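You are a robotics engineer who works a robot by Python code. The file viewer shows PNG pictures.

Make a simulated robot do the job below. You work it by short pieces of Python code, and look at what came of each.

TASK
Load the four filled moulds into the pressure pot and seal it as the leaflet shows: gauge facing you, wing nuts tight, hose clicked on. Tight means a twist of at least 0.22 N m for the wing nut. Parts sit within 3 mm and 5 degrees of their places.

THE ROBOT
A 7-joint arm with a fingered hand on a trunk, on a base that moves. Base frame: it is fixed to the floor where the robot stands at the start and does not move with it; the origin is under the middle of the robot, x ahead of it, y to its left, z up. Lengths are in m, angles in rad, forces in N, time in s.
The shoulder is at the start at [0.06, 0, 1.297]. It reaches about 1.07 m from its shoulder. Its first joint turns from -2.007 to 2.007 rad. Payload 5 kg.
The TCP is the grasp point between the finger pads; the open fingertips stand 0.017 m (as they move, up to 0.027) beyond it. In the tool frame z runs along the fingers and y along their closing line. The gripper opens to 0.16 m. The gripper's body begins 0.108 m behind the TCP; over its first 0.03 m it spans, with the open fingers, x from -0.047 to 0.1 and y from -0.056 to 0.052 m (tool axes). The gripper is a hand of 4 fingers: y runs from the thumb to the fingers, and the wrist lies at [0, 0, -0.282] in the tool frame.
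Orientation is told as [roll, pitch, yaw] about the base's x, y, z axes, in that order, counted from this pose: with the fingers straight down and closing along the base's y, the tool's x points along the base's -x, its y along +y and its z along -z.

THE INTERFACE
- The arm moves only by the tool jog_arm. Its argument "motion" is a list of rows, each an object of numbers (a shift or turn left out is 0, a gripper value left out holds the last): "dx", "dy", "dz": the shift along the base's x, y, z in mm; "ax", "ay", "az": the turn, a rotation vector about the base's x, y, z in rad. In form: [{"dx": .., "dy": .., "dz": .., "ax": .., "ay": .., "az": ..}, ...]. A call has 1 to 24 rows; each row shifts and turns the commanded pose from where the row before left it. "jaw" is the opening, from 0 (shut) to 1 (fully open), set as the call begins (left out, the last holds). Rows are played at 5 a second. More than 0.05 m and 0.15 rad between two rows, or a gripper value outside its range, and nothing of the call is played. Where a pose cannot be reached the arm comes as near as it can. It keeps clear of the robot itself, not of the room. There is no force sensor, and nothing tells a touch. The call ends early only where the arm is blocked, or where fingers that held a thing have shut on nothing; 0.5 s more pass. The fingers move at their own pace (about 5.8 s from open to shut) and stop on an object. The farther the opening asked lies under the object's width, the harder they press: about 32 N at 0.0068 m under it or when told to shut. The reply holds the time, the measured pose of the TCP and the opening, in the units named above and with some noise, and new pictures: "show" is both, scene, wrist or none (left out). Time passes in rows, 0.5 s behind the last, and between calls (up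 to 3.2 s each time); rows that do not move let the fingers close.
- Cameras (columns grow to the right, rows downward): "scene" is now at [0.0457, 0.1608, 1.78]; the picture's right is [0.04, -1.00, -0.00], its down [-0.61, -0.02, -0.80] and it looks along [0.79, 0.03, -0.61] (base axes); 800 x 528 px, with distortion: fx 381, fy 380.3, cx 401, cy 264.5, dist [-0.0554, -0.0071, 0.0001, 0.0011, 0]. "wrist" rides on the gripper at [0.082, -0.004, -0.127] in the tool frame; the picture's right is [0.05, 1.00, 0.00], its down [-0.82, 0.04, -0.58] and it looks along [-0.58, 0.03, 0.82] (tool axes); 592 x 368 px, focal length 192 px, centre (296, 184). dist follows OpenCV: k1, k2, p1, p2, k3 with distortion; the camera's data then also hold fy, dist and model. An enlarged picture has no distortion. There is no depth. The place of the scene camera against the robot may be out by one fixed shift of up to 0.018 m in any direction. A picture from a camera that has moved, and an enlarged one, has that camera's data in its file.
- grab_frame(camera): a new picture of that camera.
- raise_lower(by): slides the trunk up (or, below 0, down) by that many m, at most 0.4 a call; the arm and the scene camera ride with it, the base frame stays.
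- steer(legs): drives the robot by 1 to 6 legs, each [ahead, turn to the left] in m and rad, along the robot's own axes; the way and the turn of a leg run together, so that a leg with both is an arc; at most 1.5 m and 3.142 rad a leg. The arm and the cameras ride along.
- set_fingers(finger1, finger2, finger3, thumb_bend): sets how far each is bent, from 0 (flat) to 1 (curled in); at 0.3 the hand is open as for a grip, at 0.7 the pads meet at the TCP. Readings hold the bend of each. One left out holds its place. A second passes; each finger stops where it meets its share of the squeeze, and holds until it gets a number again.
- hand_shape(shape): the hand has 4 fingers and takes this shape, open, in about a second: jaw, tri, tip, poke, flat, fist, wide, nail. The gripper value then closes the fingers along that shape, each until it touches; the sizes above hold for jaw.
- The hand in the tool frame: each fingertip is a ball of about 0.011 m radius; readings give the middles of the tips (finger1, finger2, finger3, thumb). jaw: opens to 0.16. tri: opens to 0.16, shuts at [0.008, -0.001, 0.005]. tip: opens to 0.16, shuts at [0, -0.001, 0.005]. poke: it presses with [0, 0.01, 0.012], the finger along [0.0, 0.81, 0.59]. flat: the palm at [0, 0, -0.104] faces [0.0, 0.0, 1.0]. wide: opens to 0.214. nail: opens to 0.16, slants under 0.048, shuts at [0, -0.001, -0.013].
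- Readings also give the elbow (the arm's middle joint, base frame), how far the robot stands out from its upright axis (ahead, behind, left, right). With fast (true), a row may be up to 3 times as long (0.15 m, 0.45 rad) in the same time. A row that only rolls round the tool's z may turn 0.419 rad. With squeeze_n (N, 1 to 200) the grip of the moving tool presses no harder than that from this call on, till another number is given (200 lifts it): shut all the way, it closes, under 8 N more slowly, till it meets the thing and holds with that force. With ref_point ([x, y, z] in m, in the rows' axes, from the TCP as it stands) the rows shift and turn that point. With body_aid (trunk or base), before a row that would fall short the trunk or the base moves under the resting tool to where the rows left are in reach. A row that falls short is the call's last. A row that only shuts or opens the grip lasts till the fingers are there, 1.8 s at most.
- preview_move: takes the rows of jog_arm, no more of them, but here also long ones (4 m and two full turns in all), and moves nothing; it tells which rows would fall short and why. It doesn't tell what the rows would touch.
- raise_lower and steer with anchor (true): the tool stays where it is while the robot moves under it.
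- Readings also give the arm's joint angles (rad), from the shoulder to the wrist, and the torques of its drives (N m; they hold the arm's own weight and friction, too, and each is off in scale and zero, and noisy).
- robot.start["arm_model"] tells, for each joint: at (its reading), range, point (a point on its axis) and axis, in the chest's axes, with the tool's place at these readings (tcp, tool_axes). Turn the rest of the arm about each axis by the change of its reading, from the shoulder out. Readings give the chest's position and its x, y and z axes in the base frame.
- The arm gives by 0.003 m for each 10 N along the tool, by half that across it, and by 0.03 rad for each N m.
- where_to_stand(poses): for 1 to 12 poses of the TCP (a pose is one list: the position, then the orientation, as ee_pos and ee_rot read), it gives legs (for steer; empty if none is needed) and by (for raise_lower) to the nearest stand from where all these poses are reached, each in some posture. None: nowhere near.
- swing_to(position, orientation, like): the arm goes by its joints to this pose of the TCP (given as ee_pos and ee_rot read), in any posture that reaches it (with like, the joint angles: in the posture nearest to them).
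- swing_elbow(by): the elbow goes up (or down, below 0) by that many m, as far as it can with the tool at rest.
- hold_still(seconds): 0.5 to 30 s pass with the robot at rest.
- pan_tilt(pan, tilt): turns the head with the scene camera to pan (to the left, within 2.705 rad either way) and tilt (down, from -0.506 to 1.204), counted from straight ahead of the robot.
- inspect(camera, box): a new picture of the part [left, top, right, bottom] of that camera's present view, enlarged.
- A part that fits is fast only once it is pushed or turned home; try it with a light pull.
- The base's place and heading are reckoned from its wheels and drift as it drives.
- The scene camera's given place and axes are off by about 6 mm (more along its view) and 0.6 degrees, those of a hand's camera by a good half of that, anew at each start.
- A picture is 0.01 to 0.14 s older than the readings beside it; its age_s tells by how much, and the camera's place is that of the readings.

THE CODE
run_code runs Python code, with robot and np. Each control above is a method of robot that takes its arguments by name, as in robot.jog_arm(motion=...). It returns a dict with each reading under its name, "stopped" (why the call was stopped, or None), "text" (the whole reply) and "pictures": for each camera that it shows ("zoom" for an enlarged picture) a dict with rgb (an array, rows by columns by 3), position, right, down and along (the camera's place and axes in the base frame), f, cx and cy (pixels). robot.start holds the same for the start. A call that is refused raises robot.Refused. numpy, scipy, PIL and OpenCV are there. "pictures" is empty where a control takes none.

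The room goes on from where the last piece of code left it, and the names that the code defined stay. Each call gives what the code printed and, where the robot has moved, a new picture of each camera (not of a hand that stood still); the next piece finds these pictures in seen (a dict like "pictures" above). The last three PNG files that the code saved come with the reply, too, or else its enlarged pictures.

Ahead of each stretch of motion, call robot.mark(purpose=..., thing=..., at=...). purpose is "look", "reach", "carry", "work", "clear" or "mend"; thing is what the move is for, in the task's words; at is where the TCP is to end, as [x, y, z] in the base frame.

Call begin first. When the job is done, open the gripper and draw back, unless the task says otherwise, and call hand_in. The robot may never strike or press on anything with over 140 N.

Request:
begin()

```text
The code runs in /workdir/runs/start0.
clock: 0.0
ee_pos: [0.3894, -0.3375, 0.9999]
ee_rot: [0.001, -0.001, 0.001]
gripper_width: 0.1599
shape: jaw
bend: [0.3, 0.3, 0.3, 0.3]
fingertips: [[0.0304, 0.0898, 0.0073], [-0.0001, 0.0903, 0.007], [-0.03, 0.0893, 0.0066], [0.0008, -0.092, 0.0034]]
joint angles: [0.977, 0.579, 0.208, 2.053, -0.382, 0.616, -2.339]
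joint torques: [-1.59, -19.27, -0.03, -9.27, -0.19, 0.11, 0.11]
elbow: [0.2023, -0.1984, 1.6009]
trunk travel left (down, up): [-0.906, 0.084]
robot x, y, heading: [0.0018, 0.0052, 0.003]
stands out: [0.455, 0.302, 0.345, 0.446]
chest position: [0.0008, 0.0005, 1.2984]
chest axes: [[1.0, 0.0, 0.0], [0.0, 1.0, 0.0001], [0.0, -0.0001, 1.0]]
head pan, tilt: [0.04, 0.651]
at 0 s; pictures: scene, wrist
```

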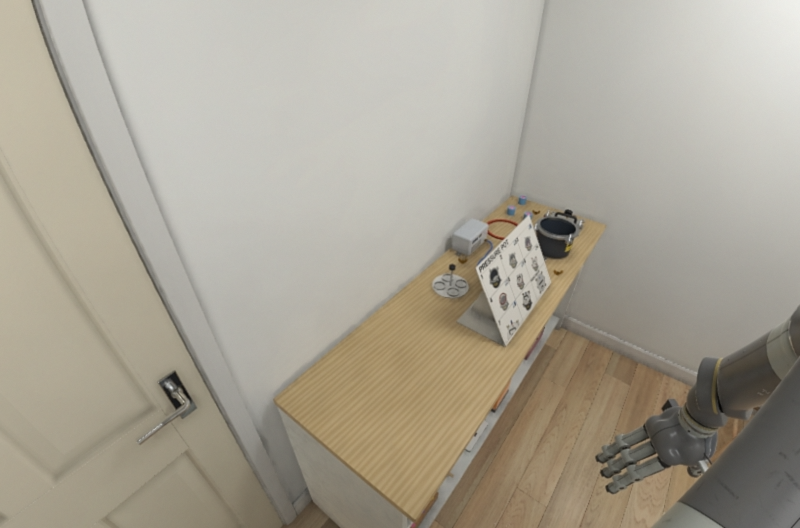

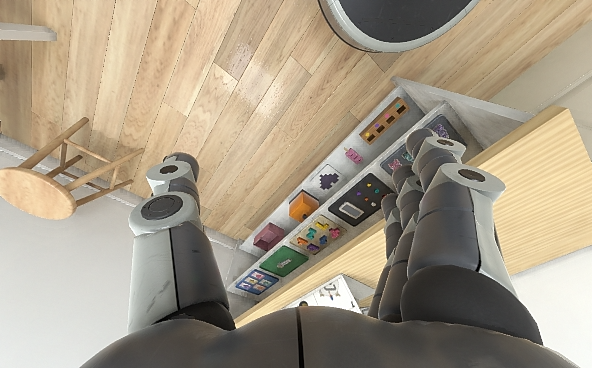

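```python
print(robot.start.keys())
print(robot.start['arm_model'])
for k,v in robot.start['pictures'].items():
    print(k,{a:b for a,b in v.items() if a!='rgb'})
r=robot.inspect(camera='scene',box=[420,180,620,360])
print(r['text'])
r=robot.inspect(camera='scene',box=[465,210,565,350])
```

```text
dict_keys(['stopped', 'text', 'clock', 'ee_pos', 'ee_rot', 'gripper_width', 'shape', 'bend', 'fingertips', 'joint angles', 'joint torques', 'elbow', 'trunk travel left (down, up)', 'robot x, y, heading', 'stands out', 'chest position', 'chest axes', 'head pan, tilt', 'pictures', 'arm_model'])
{'at': [0.97791, 0.57962, 0.207, 2.05198, -0.38188, 0.61558, -2.33857], 'range': [[-1.95477, 1.95477], [-0.31416, 2.70526], [-2.56563, 2.56563], [0.03491, 2.56563], [-2.86234, 2.86234], [-2.86234, 2.86234], [-3.00197, 3.00197]], 'point': [[0.06, 0.0001, -0.0999], [0.0599, 0.0001, 0.0001], [0.0955, -0.0526, 0.0972], [0.2031, -0.1979, 0.3026], [0.2776, -0.2607, 0.2136], [0.3885, -0.3382, -0.0169], [0.3885, -0.3382, -0.0869]], 'axis': [[0.0, -0.0001, -1.0], [0.8294, 0.5587, 0.0], [0.3059, -0.4542, 0.8367], [0.7156, 0.6894, 0.1125], [0.4151, -0.2901, -0.8623], [0.6014, 0.623, -0.5002], [0.0001, -0.0001, -1.0]], 'slides': [False, False, False, False, False, False, False], 'tcp': [0.3885, -0.3383, -0.2986], 'tool_axes': [[-1.0, -0.0001, -0.0001], [-0.0001, 1.0, -0.0001], [0.0001, -0.0001, -1.0]]}
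scene {'position': array([0.0457, 0.1608, 1.78  ]), 'right': array([ 4.070e-02, -9.992e-01, -1.000e-04]), 'down': array([-0.6056, -0.0246, -0.7954]), 'along': array([ 0.7947,  0.0324, -0.6061]), 'f': 381.0, 'cx': 401.0, 'cy': 264.5, 'fy': 380.3, 'dist': array([-0.0554, -0.0071,  0.0001,  0.0011,  0.    ]), 'model': 'radial', 'age_s': 0.101}
wrist {'position': array([ 0.3052, -0.3444,  1.1251]), 'right': array([-0.0505,  0.9988,  0.002 ]), 'down': array([0.8163, 0.0401, 0.5763]), 'along': array([ 0.5755,  0.0308, -0.8173]), 'f': 192.2, 'cx': 296.0, 'cy': 184.0, 'age_s': 0.125}
2.85 times; it has an f, cx and cy of its own
at 0 s; pictures: 002_zoom.png, 003_zoom.png
```

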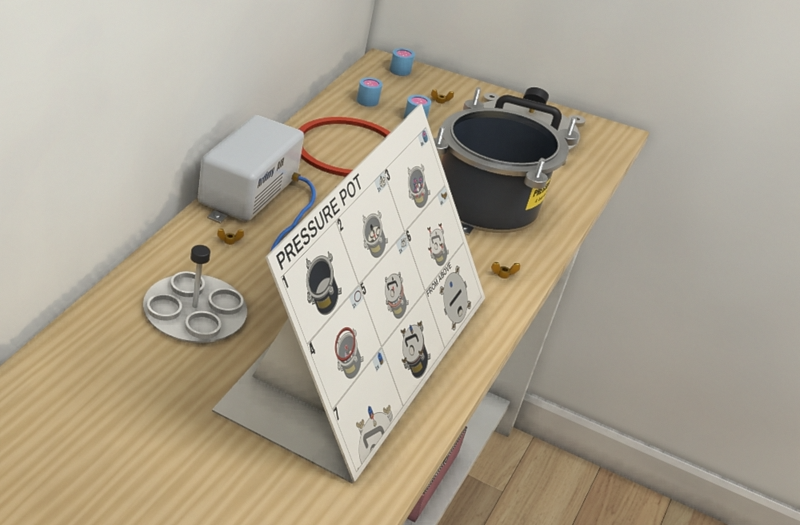

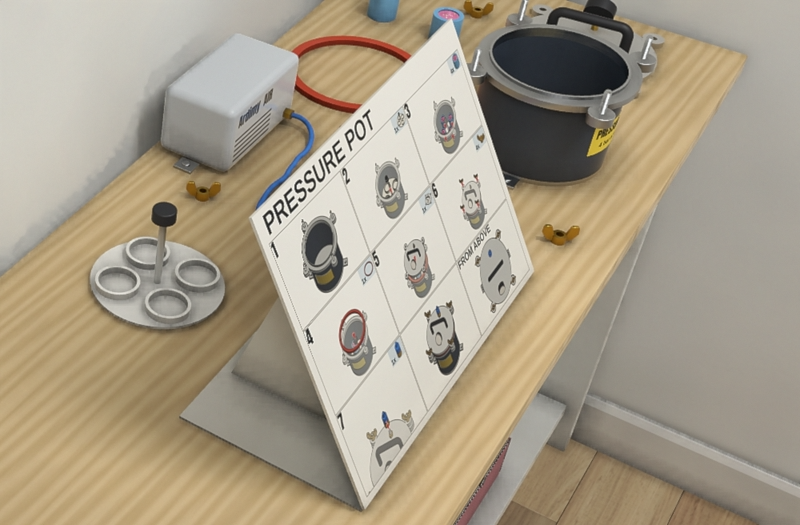

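```python
import cv2
from PIL import Image
from scipy.spatial.transform import Rotation as Rot
np.set_printoptions(precision=4,suppress=True,linewidth=160)
def ray(p,u,v):
    f=p['f'];fy=p.get('fy',f)
    if p.get('dist') is not None:
        K=np.array([[f,0,p['cx']],[0,fy,p['cy']],[0,0,1.]])
        x,y=cv2.undistortPointsIter(np.array([[[u,v]]],float),K,np.array(p['dist'],float),None,None,(3,50,1e-9))[0,0]
    else: x,y=(u-p['cx'])/f,(v-p['cy'])/fy
    d=np.array(p['right'])*x+np.array(p['down'])*y+np.array(p['along'])
    return np.array(p['position'],float),d/np.linalg.norm(d)
def onz(p,u,v,z):
    o,d=ray(p,u,v);return o+d*(z-o[2])/d[2]
def proj(p,P):
    P=np.atleast_2d(np.array(P,float))-np.array(p['position'])
    z=P@np.array(p['along']);x=P@np.array(p['right'])/z;y=P@np.array(p['down'])/z
    if p.get('dist') is not None:
        k1,k2,p1,p2,k3=p['dist'];r2=x*x+y*y;s=1+k1*r2+k2*r2**2+k3*r2**3
        x,y=x*s+2*p1*x*y+p2*(r2+2*x*x),y*s+p1*(r2+2*y*y)+2*p2*x*y
    return np.c_[x*p['f']+p['cx'],y*p.get('fy',p['f'])+p['cy']]
def tri(obs):
    A=np.zeros((3,3));b=np.zeros(3);R=[]
    for p,u,v in obs:
        o,d=ray(p,u,v);M=np.eye(3)-np.outer(d,d);A+=M;b+=M@o;R.append((o,M))
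    X=np.linalg.solve(A,b)
    return X,[round(float(np.linalg.norm(M@(X-o))),4) for o,M in R]
S0=robot.start['pictures']['scene'];W0=robot.start['pictures']['wrist']
print(tri([(S0,416,518),(W0,567,108)]))
for z in (0.7,0.75,0.8,0.85,0.9):
    print(z,[onz(S0,u,v,z)[:2] for u,v in [(275,401),(416,518),(606,225),(512,195),(556,250),(505,346),(552,284)]])
print([onz(S0,u,v,0) for u,v in [(566,329),(695,385),(300,512)]])
```

```text
(array([0.3726, 0.1389, 0.7736]), [0.0062, 0.0062])
0.7 [array([0.7214, 0.5937]), array([0.4034, 0.1379]), array([ 1.8679, -0.897 ]), array([ 2.2016, -0.4401]), array([ 1.612 , -0.5458]), array([ 0.9836, -0.1825]), array([ 1.3466, -0.4533])]
0.75 [array([0.6901, 0.5737]), array([0.3868, 0.139 ]), array([ 1.7836, -0.8481]), array([ 2.1018, -0.4122]), array([ 1.5395, -0.5131]), array([ 0.9401, -0.1666]), array([ 1.2864, -0.4248])]
0.8 [array([0.6588, 0.5536]), array([0.3703, 0.14  ]), array([ 1.6992, -0.7991]), array([ 2.002 , -0.3844]), array([ 1.467 , -0.4804]), array([ 0.8967, -0.1508]), array([ 1.2262, -0.3964])]
0.85 [array([0.6275, 0.5336]), array([0.3537, 0.1411]), array([ 1.6149, -0.7501]), array([ 1.9022, -0.3566]), array([ 1.3945, -0.4476]), array([ 0.8533, -0.1349]), array([ 1.1659, -0.368 ])]
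0.9 [array([0.5963, 0.5136]), array([0.3371, 0.1422]), array([ 1.5305, -0.7012]), array([ 1.8024, -0.3288]), array([ 1.322 , -0.4149]), array([ 0.8099, -0.119 ]), array([ 1.1057, -0.3395])]
[array([ 1.7442, -0.8205,  0.    ]), array([ 1.3283, -1.4389,  0.    ]), array([0.6334, 0.6134, 0.    ])]
at 0 s; pictures: none, as the robot has not moved
```

```python
print([onz(W0,u,v,0) for u,v in [(87,120),(140,152),(132,181),(55,35),(395,79),(240,250)]])
print([onz(S0,u,v,0.77) for u,v in [(451,287),(462,261),(470,245),(503,230),(511,214),(522,203),(536,213),(558,273)]])
robot.mark(purpose='look',thing='floor in front of the table',at=[0.389,-0.3375,1.0])
r=robot.pan_tilt(pan=-0.85,tilt=0.75)
S1=r['pictures']['scene']
print(r['text'])
```

```text
[array([ 0.7041, -1.5332,  0.    ]), array([ 0.8962, -1.3117,  0.    ]), array([ 1.1284, -1.4615,  0.    ]), array([ 0.3105, -1.4572,  0.    ]), array([0.4082, 0.1762, 0.    ]), array([ 1.885 , -0.7916,  0.    ])]
[array([1.2273, 0.0058, 0.77  ]), array([ 1.4066, -0.0543,  0.77  ]), array([ 1.5344, -0.1028,  0.77  ]), array([ 1.6748, -0.2817,  0.77  ]), array([ 1.8383, -0.3527,  0.77  ]), array([ 1.9661, -0.4386,  0.77  ]), array([ 1.8559, -0.4903,  0.77  ]), array([ 1.3371, -0.4597,  0.77  ])]
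clock: 1.6
ee_pos: [0.3894, -0.3375, 0.9999]
ee_rot: [0.001, -0.001, 0.001]
gripper_width: 0.1599
shape: jaw
bend: [0.3, 0.3, 0.3, 0.3]
fingertips: [[0.0304, 0.0898, 0.0073], [-0.0001, 0.0903, 0.007], [-0.03, 0.0893, 0.0066], [0.0008, -0.092, 0.0034]]
joint angles: [0.977, 0.579, 0.208, 2.053, -0.382, 0.616, -2.339]
joint torques: [-2.1, -19.74, -1.34, -8.28, -0.23, 0.08, 0.08]
elbow: [0.2023, -0.1984, 1.6009]
trunk travel left (down, up): [-0.906, 0.084]
robot x, y, heading: [0.0018, 0.0052, 0.003]
stands out: [0.455, 0.302, 0.345, 0.446]
chest position: [0.0009, 0.0005, 1.2984]
chest axes: [[1.0, 0.0, 0.0], [0.0, 1.0, 0.0001], [0.0, -0.0001, 1.0]]
head pan, tilt: [-0.85, 0.75]
at 2 s; pictures: scene, wrist
```

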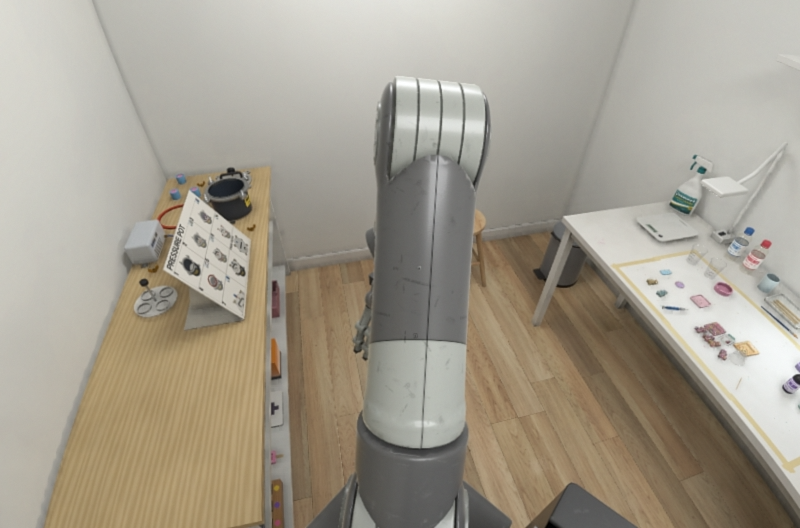

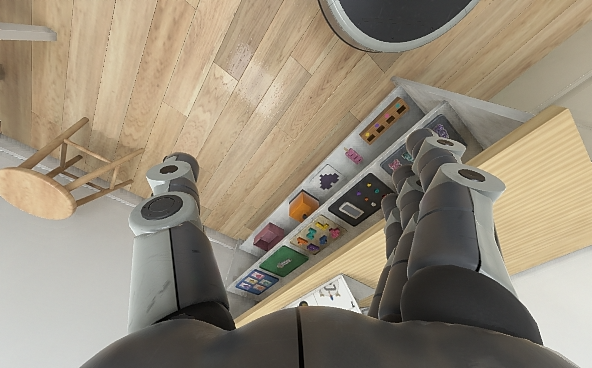

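```python
print({a:b for a,b in S1.items() if a!='rgb'})
print(tri([(S0,606,225),(S1,271,167)]), tri([(S0,558,272),(S1,251,227)]), tri([(S0,505,346),(S1,245,321)]))
A=onz(S1,264,527,0.77);B=onz(S1,271,167,0.77);print(A,B,np.arctan2(*(B-A)[[1,0]]))
A0=onz(S0,416,518,0.77);B0=onz(S0,606,225,0.77);print(A0,B0,np.arctan2(*(B0-A0)[[1,0]]))
es=(B0-A0)/np.linalg.norm(B0-A0);ed=np.array([-es[1],es[0],0])
def sd(P): 
    P=np.array(P)-A0;return np.array([P@es,P@ed])
print('robot',sd([0,0,0]))
print('stool',[sd(onz(W0,u,v,0)) for u,v in [(87,120),(140,152),(132,181)]],sd(onz(S1,484,286,0)))
print('wall',[sd(onz(S1,u,v,0)) for u,v in [(293,270),(368,258),(550,231)]])
print('table2',[sd(onz(S1,u,v,0)) for u,v in [(536,325)]])
print('cab',[sd(onz(S1,u,v,0)) for u,v in [(287,275),(292,520)]])
print([sd(onz(S0,u,v,0.77)) for u,v in [(451,287),(462,261),(470,245),(503,230),(511,214),(522,203),(536,213),(558,273),(555,249),(505,346),(552,284),(512,195)]])
r=robot.inspect(camera='scene',box=[110,150,300,330])
```

```text
{'position': array([0.0062, 0.081 , 1.7698]), 'right': array([-0.7515, -0.6598,  0.    ]), 'down': array([-0.4499,  0.5124, -0.7314]), 'along': array([ 0.4826, -0.5496, -0.6819]), 'f': 381.0, 'cx': 401.0, 'cy': 264.5, 'fy': 380.3, 'dist': array([-0.0554, -0.0071,  0.0001,  0.0011,  0.    ]), 'model': 'radial', 'age_s': 0.132}
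(array([ 1.9996, -0.9739,  0.6246]), [0.0025, 0.0025]) (array([ 1.3541, -0.4683,  0.7695]), [0.0066, 0.0066]) (array([ 1.0154, -0.1947,  0.6667]), [0.0024, 0.0024])
[0.3714 0.1361 0.77  ] [ 1.7506 -0.8425  0.77  ] -0.6170616960911022
[0.3802 0.1394 0.77  ] [ 1.7498 -0.8285  0.77  ] -0.6151966643545758
robot [-0.23   -0.3333]
stool [array([ 1.2298, -1.179 ]), array([ 1.2589, -0.8873]), array([ 1.5349, -0.8755])] [ 1.2523 -1.1777]
wall [array([1.6911, 0.0155]), array([ 1.6923, -0.4982]), array([ 1.6745, -1.8925])]
table2 [array([ 0.8839, -1.3531])]
cab [array([1.6514, 0.0562]), array([0.2025, 0.0768])]
[array([0.7689, 0.3797]), array([0.95  , 0.4342]), array([1.0824, 0.4683]), array([1.3003, 0.4032]), array([1.4747, 0.4396]), array([1.6288, 0.4432]), array([1.5686, 0.3374]), array([1.1273, 0.063 ]), array([1.2972, 0.1368]), array([0.6161, 0.0684]), array([1.0395, 0.0576]), array([1.6853, 0.5291])]
at 2 s; pictures: 006_zoom.png
```

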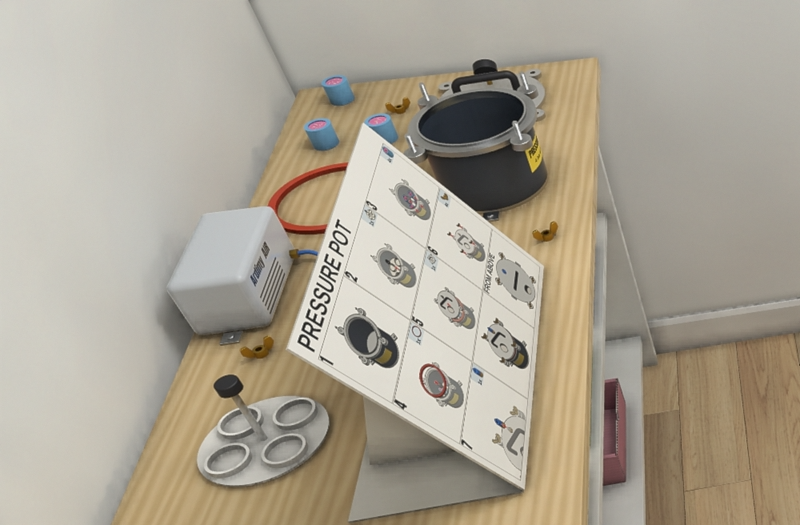

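```python
def zoom(box,cam='scene'):
    return robot.inspect(camera=cam,box=[int(round(b)) for b in box])['pictures']['zoom']
Z1a=zoom([110,250,210,325])
Z1b=zoom([115,190,235,280])
Z1c=zoom([160,160,280,240])
print({a:b for a,b in Z1a.items() if a!='rgb'},Z1a['rgb'].shape)
for z in (0.2,0.3,0.4):print([onz(W0,u,v,z) for u,v in [(320,5),(340,35),(385,52),(440,35),(478,2)]])
```

```text
{'position': array([0.0062, 0.081 , 1.7698]), 'right': array([-0.7515, -0.6598,  0.    ]), 'down': array([-0.4499,  0.5124, -0.7314]), 'along': array([ 0.4826, -0.5496, -0.6819]), 'f': 2553.7, 'cx': 2069.3, 'cy': 101.2, 'age_s': 0.132} (525, 800, 3)
[array([ 0.1747, -0.2636,  0.2   ]), array([ 0.2548, -0.1772,  0.2   ]), array([0.2987, 0.0111, 0.2   ]), array([0.2355, 0.2037, 0.2   ]), array([0.1385, 0.2935, 0.2   ])]
[array([ 0.1888, -0.2724,  0.3   ]), array([ 0.2602, -0.1953,  0.3   ]), array([ 0.2994, -0.0274,  0.3   ]), array([0.243 , 0.1444, 0.3   ]), array([0.1565, 0.2246, 0.3   ])]
[array([ 0.2029, -0.2811,  0.4   ]), array([ 0.2657, -0.2134,  0.4   ]), array([ 0.3001, -0.0658,  0.4   ]), array([0.2505, 0.0852, 0.4   ]), array([0.1745, 0.1556, 0.4   ])]
at 2 s; pictures: 007_zoom.png, 008_zoom.png, 009_zoom.png
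```

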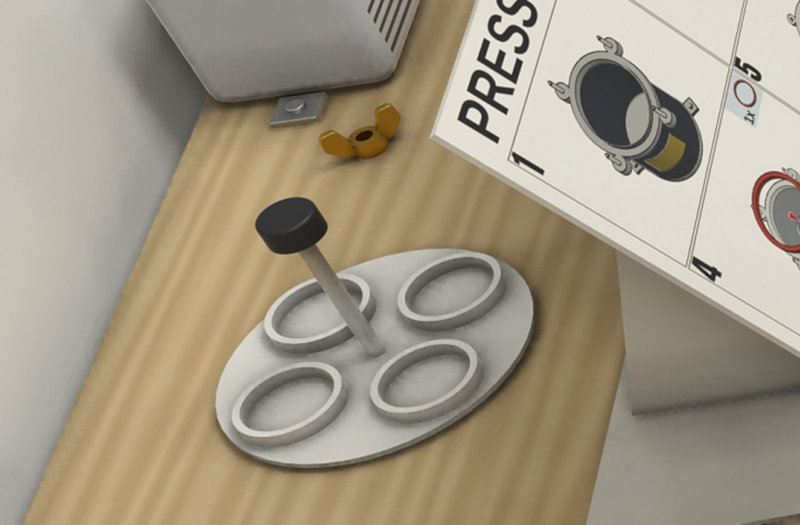

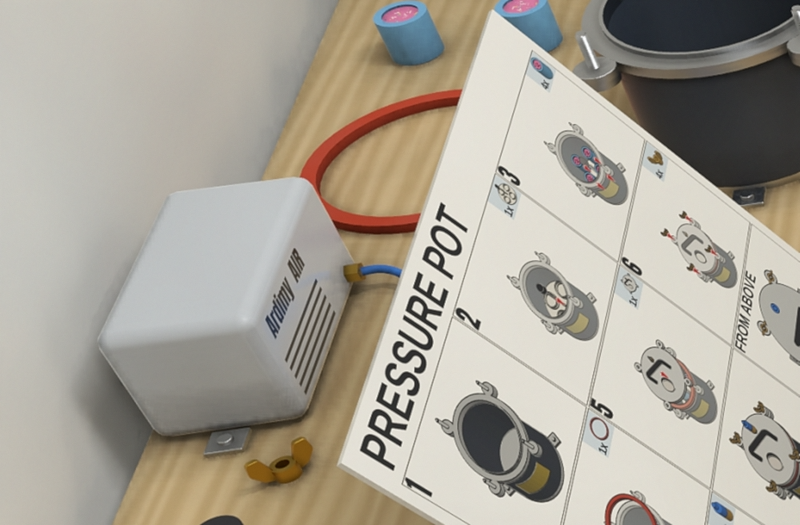

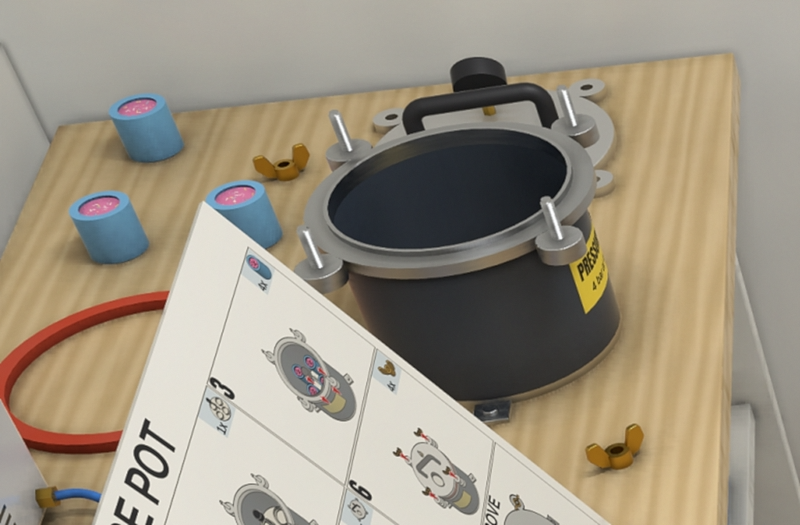

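```python
AM=robot.start['arm_model']
st={}
def upd(r):
    st.update({k:v for k,v in r.items() if k not in('pictures','text')});return r
def brief(r=None):
    if r is not None: upd(r)
    print('stopped',st.get('stopped'),'| t',st['clock'],'pos',st['ee_pos'],'rot',st['ee_rot'],'w',st['gripper_width'])
    print('  q',st['joint angles'],'tau',st['joint torques'])
    print('  base',st['robot x, y, heading'],'chest',st['chest position'],'bend',st['bend'])
robot.mark(purpose='reach',thing='stand in front of the pressure pot',at=[0.28,-0.27,1.06])
r=robot.jog_arm(motion=[dict(dx=-109.4/5,dy=67.5/5,dz=12)]*5,jaw=0.5)
brief(r);print(r['stands out'])
r=robot.steer(legs=[[0,-1.065],[0.70,0.45],[0.25,0]])
brief(r);print(r['stands out'],sd(list(r['robot x, y, heading'][:2])+[0]))
S2=r['pictures']['scene']
```

```text
stopped None | t 3.0 pos [0.2786, -0.271, 1.0565] rot [-0.002, -0.005, 0.002] w 0.0932
  q [1.155, 0.23, 0.278, 2.419, -0.278, 0.579, -2.491] tau [-2.5, -12.12, -1.48, -8.79, -0.21, 0.09, 0.16]
  base [0.0018, 0.0052, 0.003] chest [0.0009, 0.0005, 1.2984] bend [0.49, 0.49, 0.49, 0.44]
[0.345, 0.302, 0.345, 0.367]
stopped None | t 11.2 pos [0.7339, -1.0418, 1.0587] rot [0.0, 0.0, -0.615] w 0.0789
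  q [1.152, 0.234, 0.276, 2.416, -0.281, 0.585, -2.487] tau [-2.59, -11.58, -0.52, -8.7, -0.03, -0.09, 0.07]
  base [0.6627, -0.6605, -0.614] chest [0.6617, -0.6592, 1.2975] bend [0.5, 0.5, 0.5, 0.5]
[0.344, 0.302, 0.345, 0.364] [ 0.6924 -0.4902]
at 11 s; pictures: scene, wrist
```

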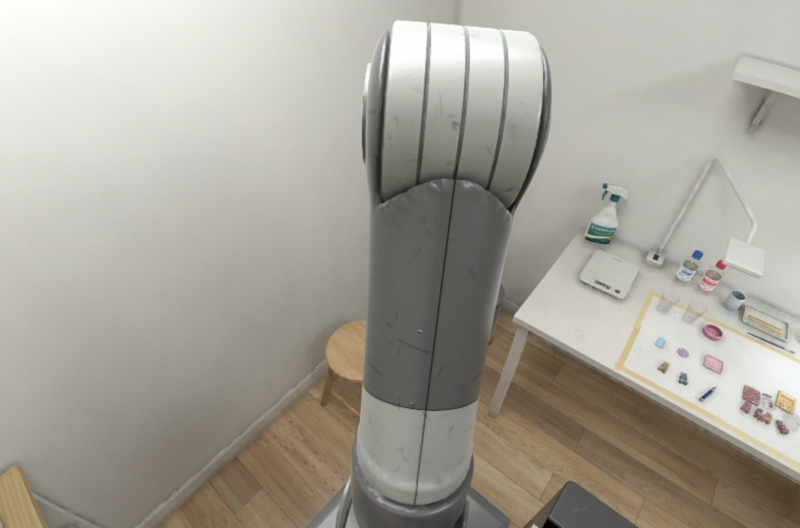

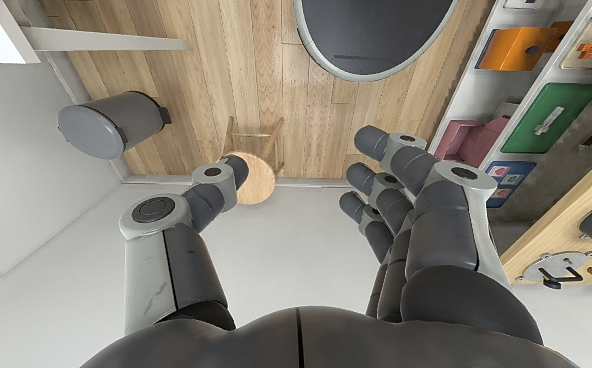

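```python
W2=seen['wrist']
print('stool',[sd(onz(W2,u,v,0)) for u,v in [(231,118),(282,119),(282,168)]],'wall',[sd(onz(W2,u,v,0)) for u,v in [(300,178),(150,175)]])
robot.mark(purpose='look',thing='leaflet',at=st['ee_pos'])
r=upd(robot.pan_tilt(pan=1.05,tilt=0.95))
S3=r['pictures']['scene']
print({a:b for a,b in S3.items() if a!='rgb'})
```

```text
stool [array([ 1.2553, -1.1422]), array([ 1.2452, -0.8326]), array([ 1.591 , -0.8291])] wall [array([ 1.6696, -0.6955]), array([ 1.7005, -1.7924])]
{'position': array([ 0.7828, -0.4614,  1.751 ]), 'right': array([ 0.4212, -0.9069,  0.    ]), 'down': array([-0.7383, -0.3429, -0.5808]), 'along': array([ 0.5267,  0.2447, -0.8141]), 'f': 381.0, 'cx': 401.0, 'cy': 264.5, 'fy': 380.3, 'dist': array([-0.0554, -0.0071,  0.0001,  0.0011,  0.    ]), 'model': 'radial', 'age_s': 0.132}
at 14 s; pictures: scene, wrist
```

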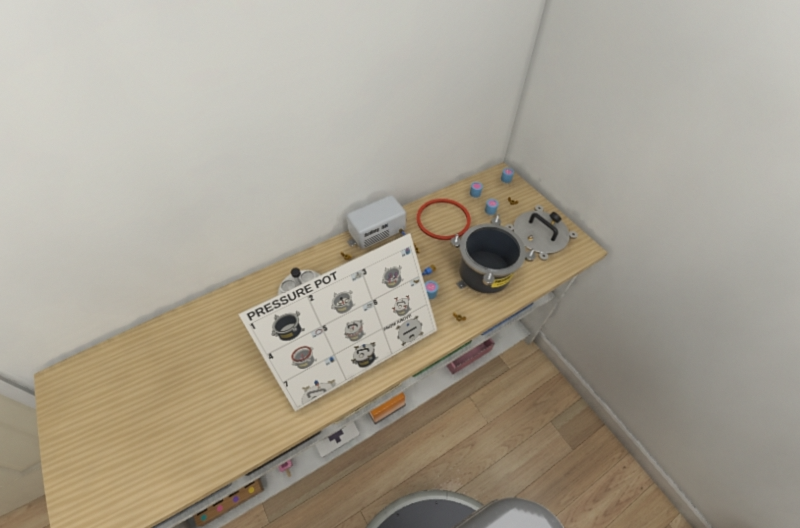

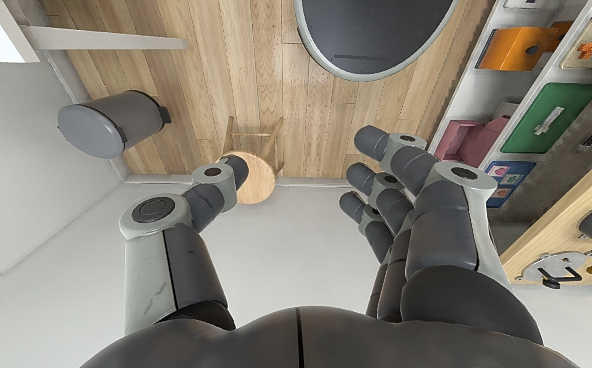

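```python
Z3a=zoom([240,275,373,363])
Z3b=zoom([315,240,448,328])
Z3c=zoom([280,310,440,415])
```

```text
at 14 s; pictures: 015_zoom.png, 016_zoom.png, 017_zoom.png
```

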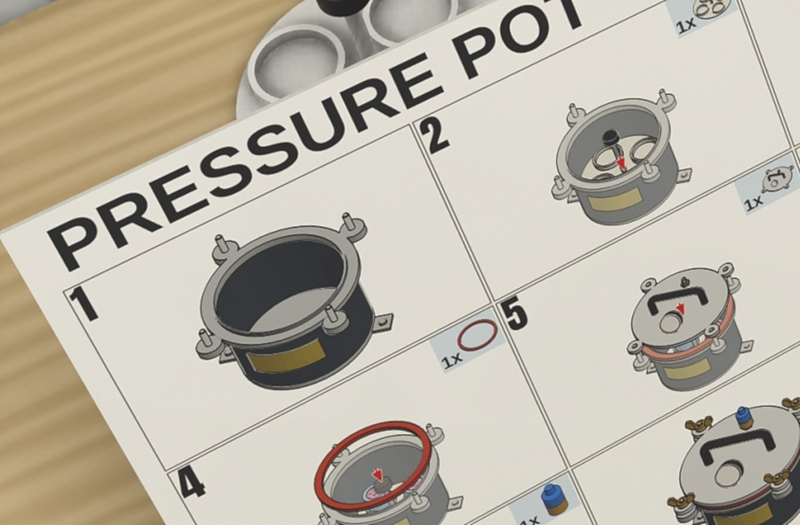

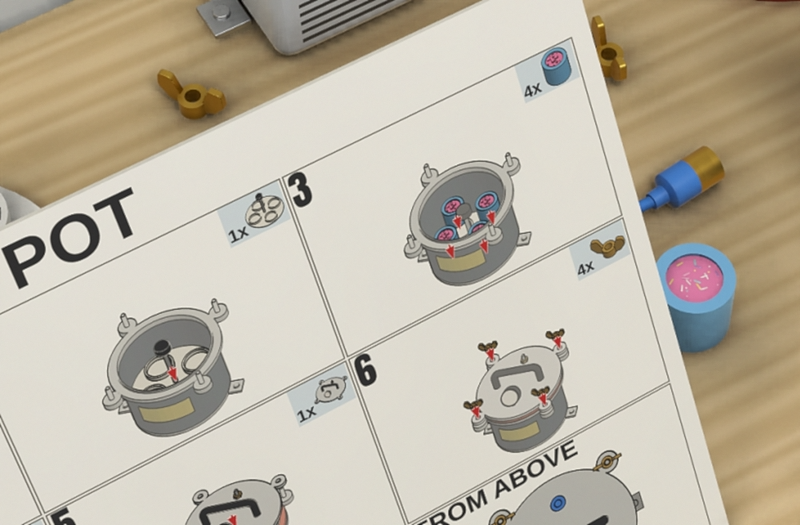

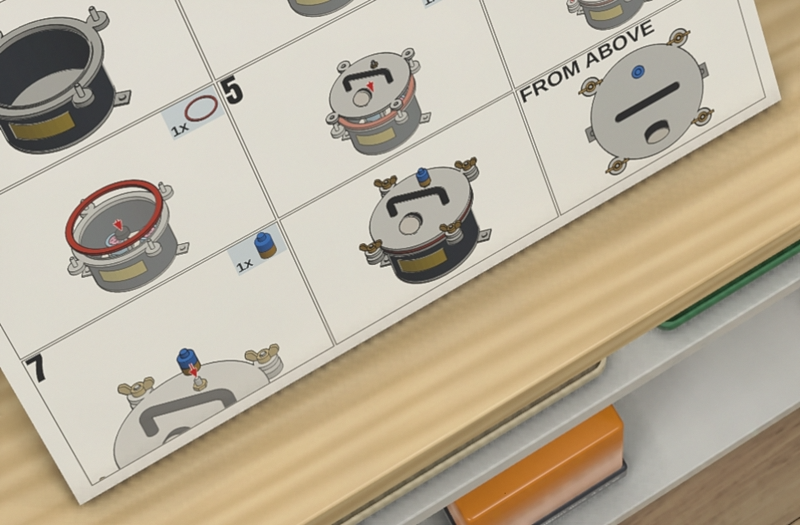

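```python
Z3d=zoom([450,195,590,300])
Z3e=zoom([400,160,533,248])
Z3f=zoom([380,240,513,328])
```

```text
at 14 s; pictures: 018_zoom.png, 019_zoom.png, 020_zoom.png
```

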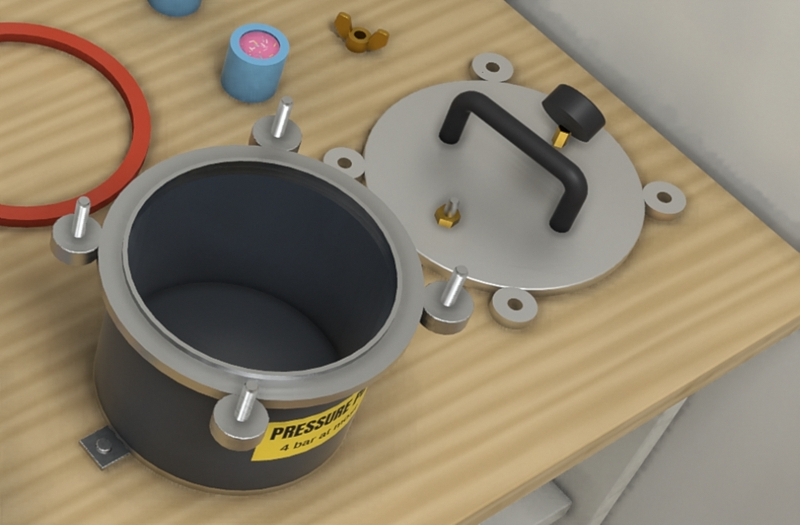

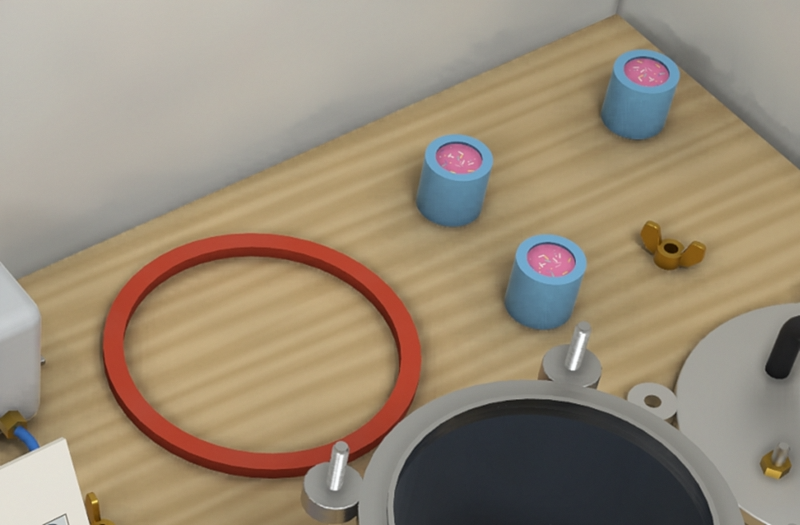

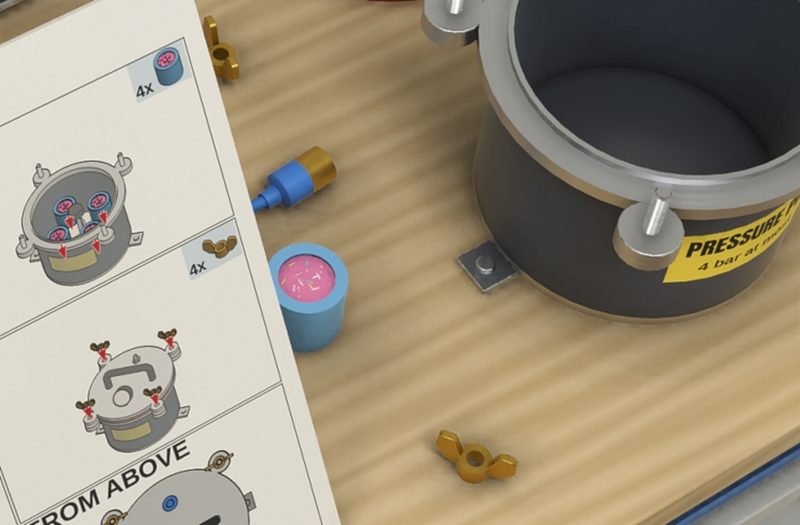

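```python
T={'nutF':[(Z1c,616,451),(Z3f,475,459)],'nutR':[(Z1c,283,163),(Z3d,362,35)],'nutC':[(Z1a,365,135),(Z3b,192,96)],
'bolt':[(Z1c,492,409),(Z3d,103,446)],'bolt2':[(Z1a,294,104),(Z3b,221,13)],'corner':[(Z1c,735,54),(S3,607,255)],'corner2':[(Z1c,59,125),(Z3e,617,15)],
'studFL':[(Z1c,547,200),(Z3d,250,387)],'studFR':[(Z1c,564,92),(Z3d,461,271)],'studBL':[(Z1c,302,230),(Z3d,83,202)],'studBR':[(Z1c,334,113),(Z3d,287,101)],
'm1':[(Z1c,138,107),(Z3e,646,70)],'m2':[(Z1c,100,205),(Z3e,459,157)],'m3':[(Z1c,236,195),(Z3e,551,259)],
'knob':[(Z1a,287,217),(S3,295.5,271)],'leafTL':[(Z1a,431,135),(S3,239,310)],'leafTR':[(Z1c,203,202),(Z3e,65,438)]}
for k,o in T.items():
    X,e=tri(o);print(k,X,sd(X),e)
```

```text
nutF [ 1.2622 -0.4162  0.8497] [1.0409 0.0553] [0.0171, 0.0171]
nutR [ 1.7004 -0.4332  0.8817] [1.4086 0.2942] [0.0187, 0.0187]
nutC [ 1.3087 -0.0471  0.8604] [0.8659 0.3836] [0.0122, 0.0122]
bolt [ 1.3557 -0.3861  0.8552] [1.1    0.1338] [0.0178, 0.0178]
bolt2 [ 1.3614 -0.0333  0.8596] [0.901  0.4252] [0.0114, 0.0114]
corner [ 1.6229 -0.748   0.8641] [ 1.527  -0.0075] [0.0238, 0.0238]
corner2 [ 1.868  -0.3517  0.8852] [1.4985 0.4575] [0.0177, 0.0177]
studFL [ 1.3297 -0.453   0.9895] [1.1173 0.0641] [0.0181, 0.0181]
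studFR [ 1.4397 -0.5305  0.9914] [1.2519 0.0643] [0.0205, 0.0205]
studBL [ 1.4034 -0.3376  0.9936] [1.1109 0.201 ] [0.016, 0.016]
studBR [ 1.5079 -0.4149  1.001 ] [1.2408 0.1982] [0.0175, 0.0175]
m1 [ 1.7896 -0.3843  0.9157] [1.4533 0.3857] [0.019, 0.019]
m2 [ 1.6907 -0.3106  0.9085] [1.33   0.3889] [0.0173, 0.0173]
m3 [ 1.6416 -0.3784  0.9046] [1.3289 0.3051] [0.0184, 0.0184]
knob [1.1645 0.0109 0.9408] [0.7147 0.3476] [0.0108, 0.0108]
leafTL [ 0.966  -0.0299  1.0891] [0.5761 0.1999] [0.0124, 0.0124]
leafTR [ 1.2768 -0.2596  1.1004] [0.9625 0.1916] [0.0137, 0.0137]
at 14 s; pictures: none, as the robot has not moved
```

```python
Zw=zoom([470,205,592,300],'wrist')
for z in (0.77,0.80,0.85):
    A=onz(S3,170,516,z);B=onz(S3,607,255,z);C=onz(S3,36,374,z);D=onz(Z3e,617,15,z)
    print(z,A,B,C,D,np.arctan2(*(B-A)[[1,0]]),np.arctan2(*(D-C)[[1,0]]),np.linalg.norm(D-C),np.linalg.norm(D-B))
```

```text
0.77 [0.5719 0.0112 0.77  ] [ 1.7362 -0.7617  0.77  ] [0.6433 0.6038 0.77  ] [ 2.039  -0.3237  0.77  ] -0.5860588349459089 -0.586509370820416 1.6757894285277253 0.5325045594436978
0.8 [ 0.5784 -0.0033  0.8   ] [ 1.707  -0.7525  0.8   ] [0.6475 0.5712 0.8   ] [ 2.0006 -0.3279  0.8   ] -0.5860588349459089 -0.5865093708204161 1.6245420453923207 0.516220016341444
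0.85 [ 0.5891 -0.0274  0.85  ] [ 1.6584 -0.7372  0.85  ] [0.6547 0.5169 0.85  ] [ 1.9366 -0.3349  0.85  ] -0.5860588349459088 -0.5865093708204159 1.5391297401666468 0.489079111171021
at 14 s; pictures: 021_zoom.png
```

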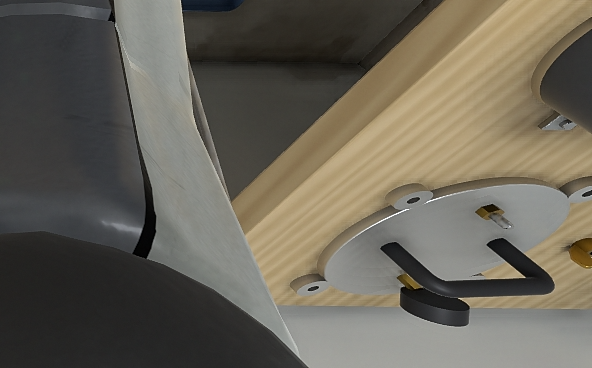

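```python
for o in ([(Zw,413,200),(Z3d,514,304)],[(Zw,313,288),(Z3d,664,198)],[(Zw,588,193),(Z3d,344,163)],[(Zw,507,225),(Z3d,455,202)]):
    print(tri(o))
```

```text
(array([ 1.6414, -0.5721,  0.7755]), [0.0025, 0.0025])
(array([ 1.7736, -0.6443,  0.7757]), [0.0023, 0.0023])
(array([ 1.714 , -0.4388,  0.7749]), [0.0025, 0.0025])
(array([ 1.6935, -0.5149,  0.7928]), [0.0015, 0.0015])
at 14 s; pictures: none, as the robot has not moved
```

```python
TZ=0.77
th=-0.5862;es=np.array([np.cos(th),np.sin(th),0]);ed=np.array([-es[1],es[0],0]);A0=onz(S3,607,255,TZ)-1.676*es
from scipy.optimize import least_squares
def circ(p,pts,z):
    P=np.array([onz(p,u,v,z)[:2] for u,v in pts]);A=np.c_[2*P,np.ones(len(P))];s=np.linalg.lstsq(A,(P**2).sum(1),rcond=None)[0]
    c=s[:2];r=np.sqrt(s[2]+c@c);return np.r_[c,z],r,np.abs(np.linalg.norm(P-c,axis=1)-r).max()
def vert(p,u,v,xy):
    o,d=ray(p,u,v);t=((np.array(xy[:2])-o[:2])@d[:2])/(d[:2]@d[:2]);X=o+t*d;return X[2],np.linalg.norm(X[:2]-xy[:2])
I={'nutF':(Z3f,475,459,.012),'nutR':(Z3d,362,35,.012),'nutC':(Z3b,192,96,.012),'nutH':(Z3f,221,53,.012),'m1':(Z3e,646,70,.045),'m2':(Z3e,459,157,.045),'m3':(Z3e,551,259,.045),'m4':(Z3f,307,277,.045),'coupler':(Z3f,303,176,.011),'nip':(Z3d,448,211,.014),'hosebase':(Z3e,14,425,.03)}
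for k,(p,u,v,h) in I.items(): print(k,sd(onz(p,u,v,TZ+h)))
c,r,e=circ(Z3e,[(104,345),(250,233),(421,355),(270,468),(150,265),(370,275),(140,420)],TZ+.008);print('gasket out',sd(c),r,e)
c,r,e=circ(Z3e,[(123,345),(250,248),(402,355),(270,452)],TZ+.008);print('gasket in',sd(c),r,e)
cb,r,e=circ(Z3f,[(473,185),(500,255),(570,305),(650,323),(720,308),(765,277)],TZ);print('pot base',sd(cb),r,e)
for h in (.11,.12,.13,.14):
    c,r,e=circ(Z3d,[(128,250),(160,187),(245,161),(340,190),(398,275),(370,342),(280,371),(180,338)],TZ+h);print('rim in',h,sd(c),r,e)
L=[sd(onz(Z3d,u,v,TZ+.006)) for u,v in [(514,304),(664,198),(492,67),(344,163)]];print('lugs',L,np.mean(L,0),np.linalg.norm(L[0]-L[2]),np.linalg.norm(L[1]-L[3]))
for h in (.14,.15,.16,.17):
    L=[sd(onz(Z3d,u,v,TZ+h)) for u,v in [(250,387),(461,271),(287,101),(83,202)]];print('studs',h,L,np.mean(L,0),np.linalg.norm(L[0]-L[2]),np.linalg.norm(L[1]-L[3]))
c,r,e=circ(Z3f,[(268,270),(307,243),(348,277),(310,312)],TZ+.045);print('mould',sd(c),r,e)
print('leaf',[sd(onz(S3,u,v,TZ)) for u,v in [(295.5,411),(437,330)]])
for h in (.25,.27,.29):print([sd(onz(S3,u,v,TZ+h)) for u,v in [(239,310),(411,233)]])
print('robot',sd([0.6627,-0.6605,0]))
print('stool',[sd(onz(W2,u,v,0)) for u,v in [(231,118),(282,119),(282,168)]],'wall',[sd(onz(W2,u,v,0)) for u,v in [(300,178),(150,175)]],[sd(onz(S3,u,v,0)) for u,v in [(545,352),(690,525)]])
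```

```text
nutF [1.1221 0.0679]
nutR [1.5623 0.3394]
nutC [0.9456 0.4312]
nutH [1.1521 0.339 ]
m1 [1.6226 0.4456]
m2 [1.4746 0.4446]
m3 [1.4671 0.349 ]
m4 [1.0978 0.1794]
coupler [1.1449 0.2487]
nip [1.4998 0.1828]
hosebase [1.1417 0.4152]
gasket out [1.3063 0.4067] 0.09196855623993319 0.0017898471277652123
gasket in [1.307  0.4067] 0.08089908387067606 0.0005846969005268987
pot base [1.2925 0.1584] 0.08301401392627396 0.0008593473958692782
rim in 0.11 [1.3016 0.1654] 0.07867194138892551 0.0006375729335276609
rim in 0.12 [1.2949 0.1603] 0.07776870440403207 0.0006302529228598697
rim in 0.13 [1.2882 0.1552] 0.07686546741904232 0.0006229329121013594
rim in 0.14 [1.2815 0.1501] 0.07596223043410193 0.0006156129013921707
lugs [array([1.4887, 0.1056]), array([1.639 , 0.1187]), array([1.6255, 0.2702]), array([1.4749, 0.256 ])] [1.557  0.1876] 0.21408558353259724 0.21400582356424794
studs 0.14 [array([1.2202, 0.0863]), array([1.3734, 0.086 ]), array([1.3741, 0.239 ]), array([1.2207, 0.2393])] [1.2971 0.1627] 0.21680504328467276 0.21641832359491192
studs 0.15 [array([1.2142, 0.082 ]), array([1.3656, 0.0816]), array([1.3663, 0.2329]), array([1.2147, 0.2332])] [1.2902 0.1574] 0.21422709984490232 0.2138449784867681
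studs 0.16 [array([1.2082, 0.0777]), array([1.3578, 0.0773]), array([1.3585, 0.2268]), array([1.2087, 0.227 ])] [1.2833 0.1522] 0.21164915640513174 0.21127163337862398
studs 0.17 [array([1.2022, 0.0733]), array([1.3499, 0.073 ]), array([1.3506, 0.2206]), array([1.2027, 0.2209])] [1.2764 0.147 ] 0.2090712129653622 0.20869828827047995
mould [1.098  0.1791] 0.01982489444005991 0.0001068951133542835
leaf [array([0.6193, 0.0724]), array([1.049 , 0.0726])]
[array([0.6204, 0.2486]), array([1.0602, 0.2372])]
[array([0.623 , 0.2342]), array([1.0508, 0.2231])]
[array([0.6256, 0.2198]), array([1.0414, 0.209 ])]
robot [ 0.7258 -0.5095]
stool [array([ 1.2696, -1.1775]), array([ 1.2685, -0.8678]), array([ 1.6142, -0.8744])] wall [array([ 1.6967, -0.743 ]), array([ 1.6957, -1.8404])] [array([ 1.6934, -0.0293]), array([ 1.682 , -0.9071])]
at 14 s; pictures: none, as the robot has not moved
```

```python
for h in (0,.005,.01,.02,.03):
    P=np.array([onz(Z3d,u,v,TZ+h) for u,v in [(145,299),(200,282),(270,297),(320,335),(337,358)]]);print(h,np.linalg.norm(P[:,:2]-cb[:2],axis=1))
c,r,e=circ(Z1a,[(216,398),(250,452),(320,463),(440,430),(520,355),(533,310),(500,259),(440,248),(360,264),(250,335)],TZ+.004);print('rack',c,r,e);cr=c
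for pts in ([(232,412),(260,444),(330,415),(347,380),(315,362),(260,378)],[(371,390),(405,420),(465,392),(482,360),(450,340),(395,358)],[(398,298),(425,320),(485,300),(505,272),(475,253),(420,270)]):
    c,r,e=circ(Z1a,pts,TZ+.012);print('ring',c-cr,np.linalg.norm((c-cr)[:2]),np.degrees(np.arctan2(*(c-cr)[[1,0]])+0.617),r,e)
print('knob top',vert(Z1a,287,217,cr),'stem base',vert(Z1a,375,350,cr))
z=vert(Z1a,287,217,cr)[0]
print(circ(Z1a,[(255,225),(272,236),(305,227),(319,208),(300,198),(268,207)],z))
# mould height
for h in (.035,.04,.045):
    print(h,circ(Z3e,[(516,258),(549,236),(586,262),(555,283)],TZ+h))
print(circ(Z3e,[(506,300),(515,318),(543,328),(565,320),(575,305)],TZ))
def wtool(u,v,x):
    d=np.array([0.0505,0.9988,-0.002])*(u-296)/192.2+np.array([-0.8163,0.0401,-0.5763])*(v-184)/192.2+np.array([-0.5755,0.0308,0.8173]);o=np.array([0.083,-0.005,-0.126]);return o+d*(x-o[0])/d[0]
print([wtool(*a) for a in [(153,210,.012),(213,172,.011),(464,173,.041),(407,139,.04)]],st['fingertips'])
Z3g=zoom([365,258,420,295]);Z3h=zoom([315,283,370,320])
```

```text
0 [0.0789 0.0802 0.0781 0.0764 0.0772]
0.005 [0.0764 0.0765 0.074  0.0732 0.0747]
0.01 [0.0741 0.0728 0.07   0.0701 0.0724]
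0.02 [0.0698 0.0656 0.0619 0.0642 0.0681]
0.03 [0.0662 0.0586 0.0539 0.0587 0.0646]
rack [ 1.2425 -0.0016  0.774 ] 0.07412268881805584 0.00204792209434293
ring [-0.0096  0.0451  0.008 ] 0.04608522860421891 137.43703554740594 0.02672048794834476 0.0009144425535415612
ring [-0.0463 -0.0072  0.008 ] 0.046819786501918724 -135.81808373803787 0.02613627083324755 0.0008814590795027596
ring [ 0.0088 -0.0445  0.008 ] 0.04536803124242041 -43.456994195579234 0.02477109677157903 0.0009974927777286029
knob top (np.float64(0.8738597094313572), np.float64(2.0557623338314104e-05)) stem base (np.float64(0.7764266994853005), np.float64(0.000884847543703125))
(array([ 1.2427, -0.0016,  0.8739]), np.float64(0.01380307150604412), np.float64(0.0008413604845721161))
0.035 (array([ 1.7653, -0.3543,  0.805 ]), np.float64(0.019800351628125244), np.float64(0.0006262890257036809))
0.04 (array([ 1.7601, -0.3549,  0.81  ]), np.float64(0.019695698606839902), np.float64(0.0006229788300201947))
0.045 (array([ 1.7549, -0.3554,  0.815 ]), np.float64(0.019591045585498738), np.float64(0.0006196686342585279))
(array([ 1.764 , -0.3548,  0.77  ]), np.float64(0.02038213099550051), np.float64(0.0010033326370499501))
[array([ 0.012 , -0.0744, -0.0533]), array([ 0.011 , -0.0581, -0.0134]), array([ 0.041 ,  0.0731, -0.0525]), array([ 0.04  ,  0.0674, -0.0109])] [[0.0297, 0.0498, 0.0059], [-0.0002, 0.0503, 0.0064], [-0.0294, 0.0497, 0.0062], [-0.0007, -0.0517, 0.0045]]
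at 14 s; pictures: 022_zoom.png, 023_zoom.png
```

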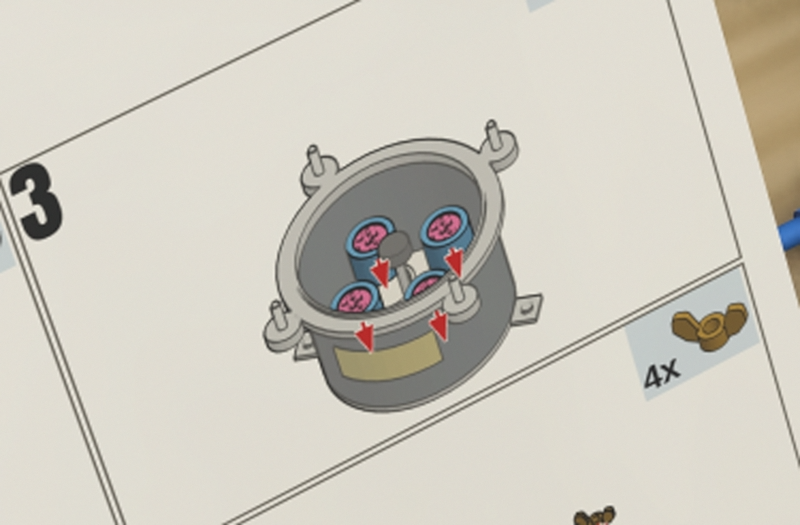

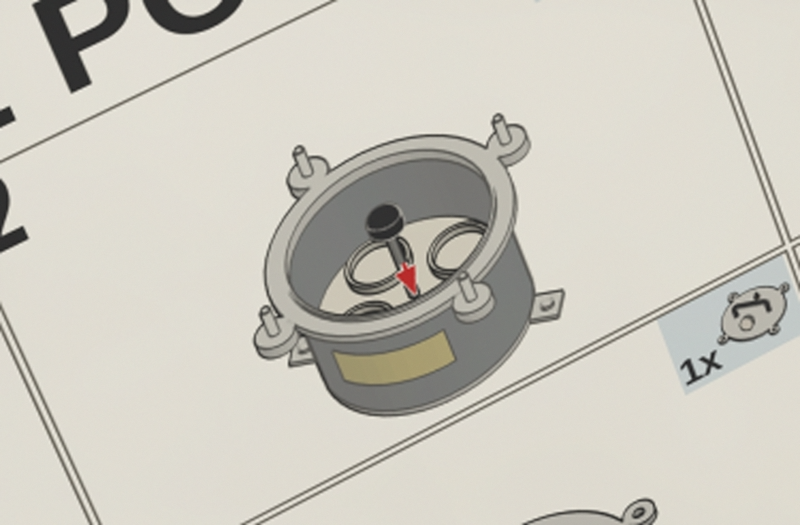

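```python
Q0=np.array(AM['at']);PT=np.array(AM['point']);AX=np.array(AM['axis']);AX/=np.linalg.norm(AX,axis=1)[:,None];QR=np.array(AM['range'])
def rv(v): return Rot.from_rotvec(np.array(v,float)).as_matrix()
def Rz(a): return rv([0,0,a])
RD=np.diag([-1.,1,-1])
def fk(q,full=False):
    R=np.eye(3);t=np.zeros(3);pts=[];axs=[]
    for i in range(7):
        p=R@PT[i]+t;a=R@AX[i];pts.append(p);axs.append(a)
        Ri=rv(a*(q[i]-Q0[i]));R=Ri@R;t=Ri@(t-p)+p
    P=R@np.array(AM['tcp'])+t;Rt=R@np.array(AM['tool_axes']).T
    return (P,Rt,np.array(pts),np.array(axs)) if full else (P,Rt)
def eeR(rot): return Rot.from_euler('xyz',rot).as_matrix()@RD
def toEul(R): return Rot.from_matrix(R@RD).as_euler('xyz')
def chest(): return np.array(st['chest position']),np.array(st['chest axes']).T
P,R=fk(st['joint angles']);c,C=chest();print(c+C@P,toEul(C@R),st['ee_pos'],st['ee_rot'],st['elbow'])
for q4 in (0.035,0.2,0.3,0.4,0.5,0.6,0.8,1.0,2.4,2.565):
    q=np.zeros(7);q[3]=q4;_,_,p,a=fk(q,True);print(q4,np.linalg.norm(p[5]-p[1]))
print(fk(np.zeros(7),True))
```

```text
[ 0.7354 -1.0414  1.0562] [ 0.0012  0.0013 -0.6138] [0.7354, -1.0419, 1.057] [0.0, 0.0, -0.613] [0.6971, -0.8207, 1.6666]
0.035 0.7812711546644582
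0.2 0.7840058749402937
0.3 0.7830675792561865
0.4 0.780172148651333
0.5 0.7753268216071778
0.6 0.7685437113298086
0.8 0.7492367741997195
1.0 0.7224442885374258
2.4 0.35640497625079515
2.565 0.29765836684748814
(array([0.06  , 0.0002, 1.0618]), array([[-0.    , -1.    , -0.0001],
       [ 1.    , -0.    ,  0.0001],
       [-0.0001, -0.0001,  1.    ]]), array([[ 0.06  ,  0.0001, -0.0999],
       [ 0.06  ,  0.    ,  0.0001],
       [ 0.06  ,  0.0001,  0.1162],
       [ 0.0995,  0.0001,  0.387 ],
       [ 0.0599,  0.0001,  0.5128],
       [ 0.0599,  0.0001,  0.7801],
       [ 0.0599,  0.0001,  0.8501]]), array([[ 0.    , -0.0001, -1.    ],
       [ 0.0001,  1.    , -0.    ],
       [-0.    , -0.    ,  1.    ],
       [ 0.0001,  1.    , -0.0001],
       [-0.0001,  0.0001,  1.    ],
       [-0.    ,  0.866 ,  0.5001],
       [-0.0001,  0.0001,  1.    ]]))
at 14 s; pictures: none, as the robot has not moved
```

```python
for z in (0,0.05,0.1,0.15):
    print(z,[sd(onz(W2,u,v,z)) for u,v in [(497,0),(427,148)]],[sd(onz(S3,u,v,z)) for u,v in [(530,336),(380,425),(230,520)]])
for z in (0.35,0.4,0.45,0.5):
    print(z,[sd(onz(W2,u,v,z)) for u,v in [(588,0),(481,163)]],[sd(onz(S3,u,v,z)) for u,v in [(553,297),(330,437)]])
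Z3i=zoom([350,400,620,528])
```

```text
0 [array([0.7161, 0.1103]), array([1.4375, 0.0953])] [array([1.6888, 0.0742]), array([0.8382, 0.0994]), array([0.1476, 0.0855])]
0.05 [array([0.7245, 0.0723]), array([1.4154, 0.0579])] [array([1.661 , 0.0642]), array([0.8347, 0.0887]), array([0.1638, 0.0751])]
0.1 [array([0.7328, 0.0344]), array([1.3933, 0.0206])] [array([1.6332, 0.0542]), array([0.8312, 0.0779]), array([0.18  , 0.0648])]
0.15 [array([ 0.7411, -0.0036]), array([ 1.3712, -0.0168])] [array([1.6054, 0.0441]), array([0.8277, 0.0671]), array([0.1962, 0.0544])]
0.35 [array([0.7678, 0.133 ]), array([1.3561, 0.1337])] [array([1.7041, 0.0879]), array([0.646 , 0.0787])]
0.4 [array([0.7766, 0.0778]), array([1.3296, 0.0784])] [array([1.6689, 0.0749]), array([0.6485, 0.066 ])]
0.45 [array([0.7853, 0.0225]), array([1.3031, 0.0231])] [array([1.6336, 0.0618]), array([0.6509, 0.0533])]
0.5 [array([ 0.794 , -0.0328]), array([ 1.2766, -0.0322])] [array([1.5983, 0.0488]), array([0.6534, 0.0406])]
at 14 s; pictures: 024_zoom.png
```

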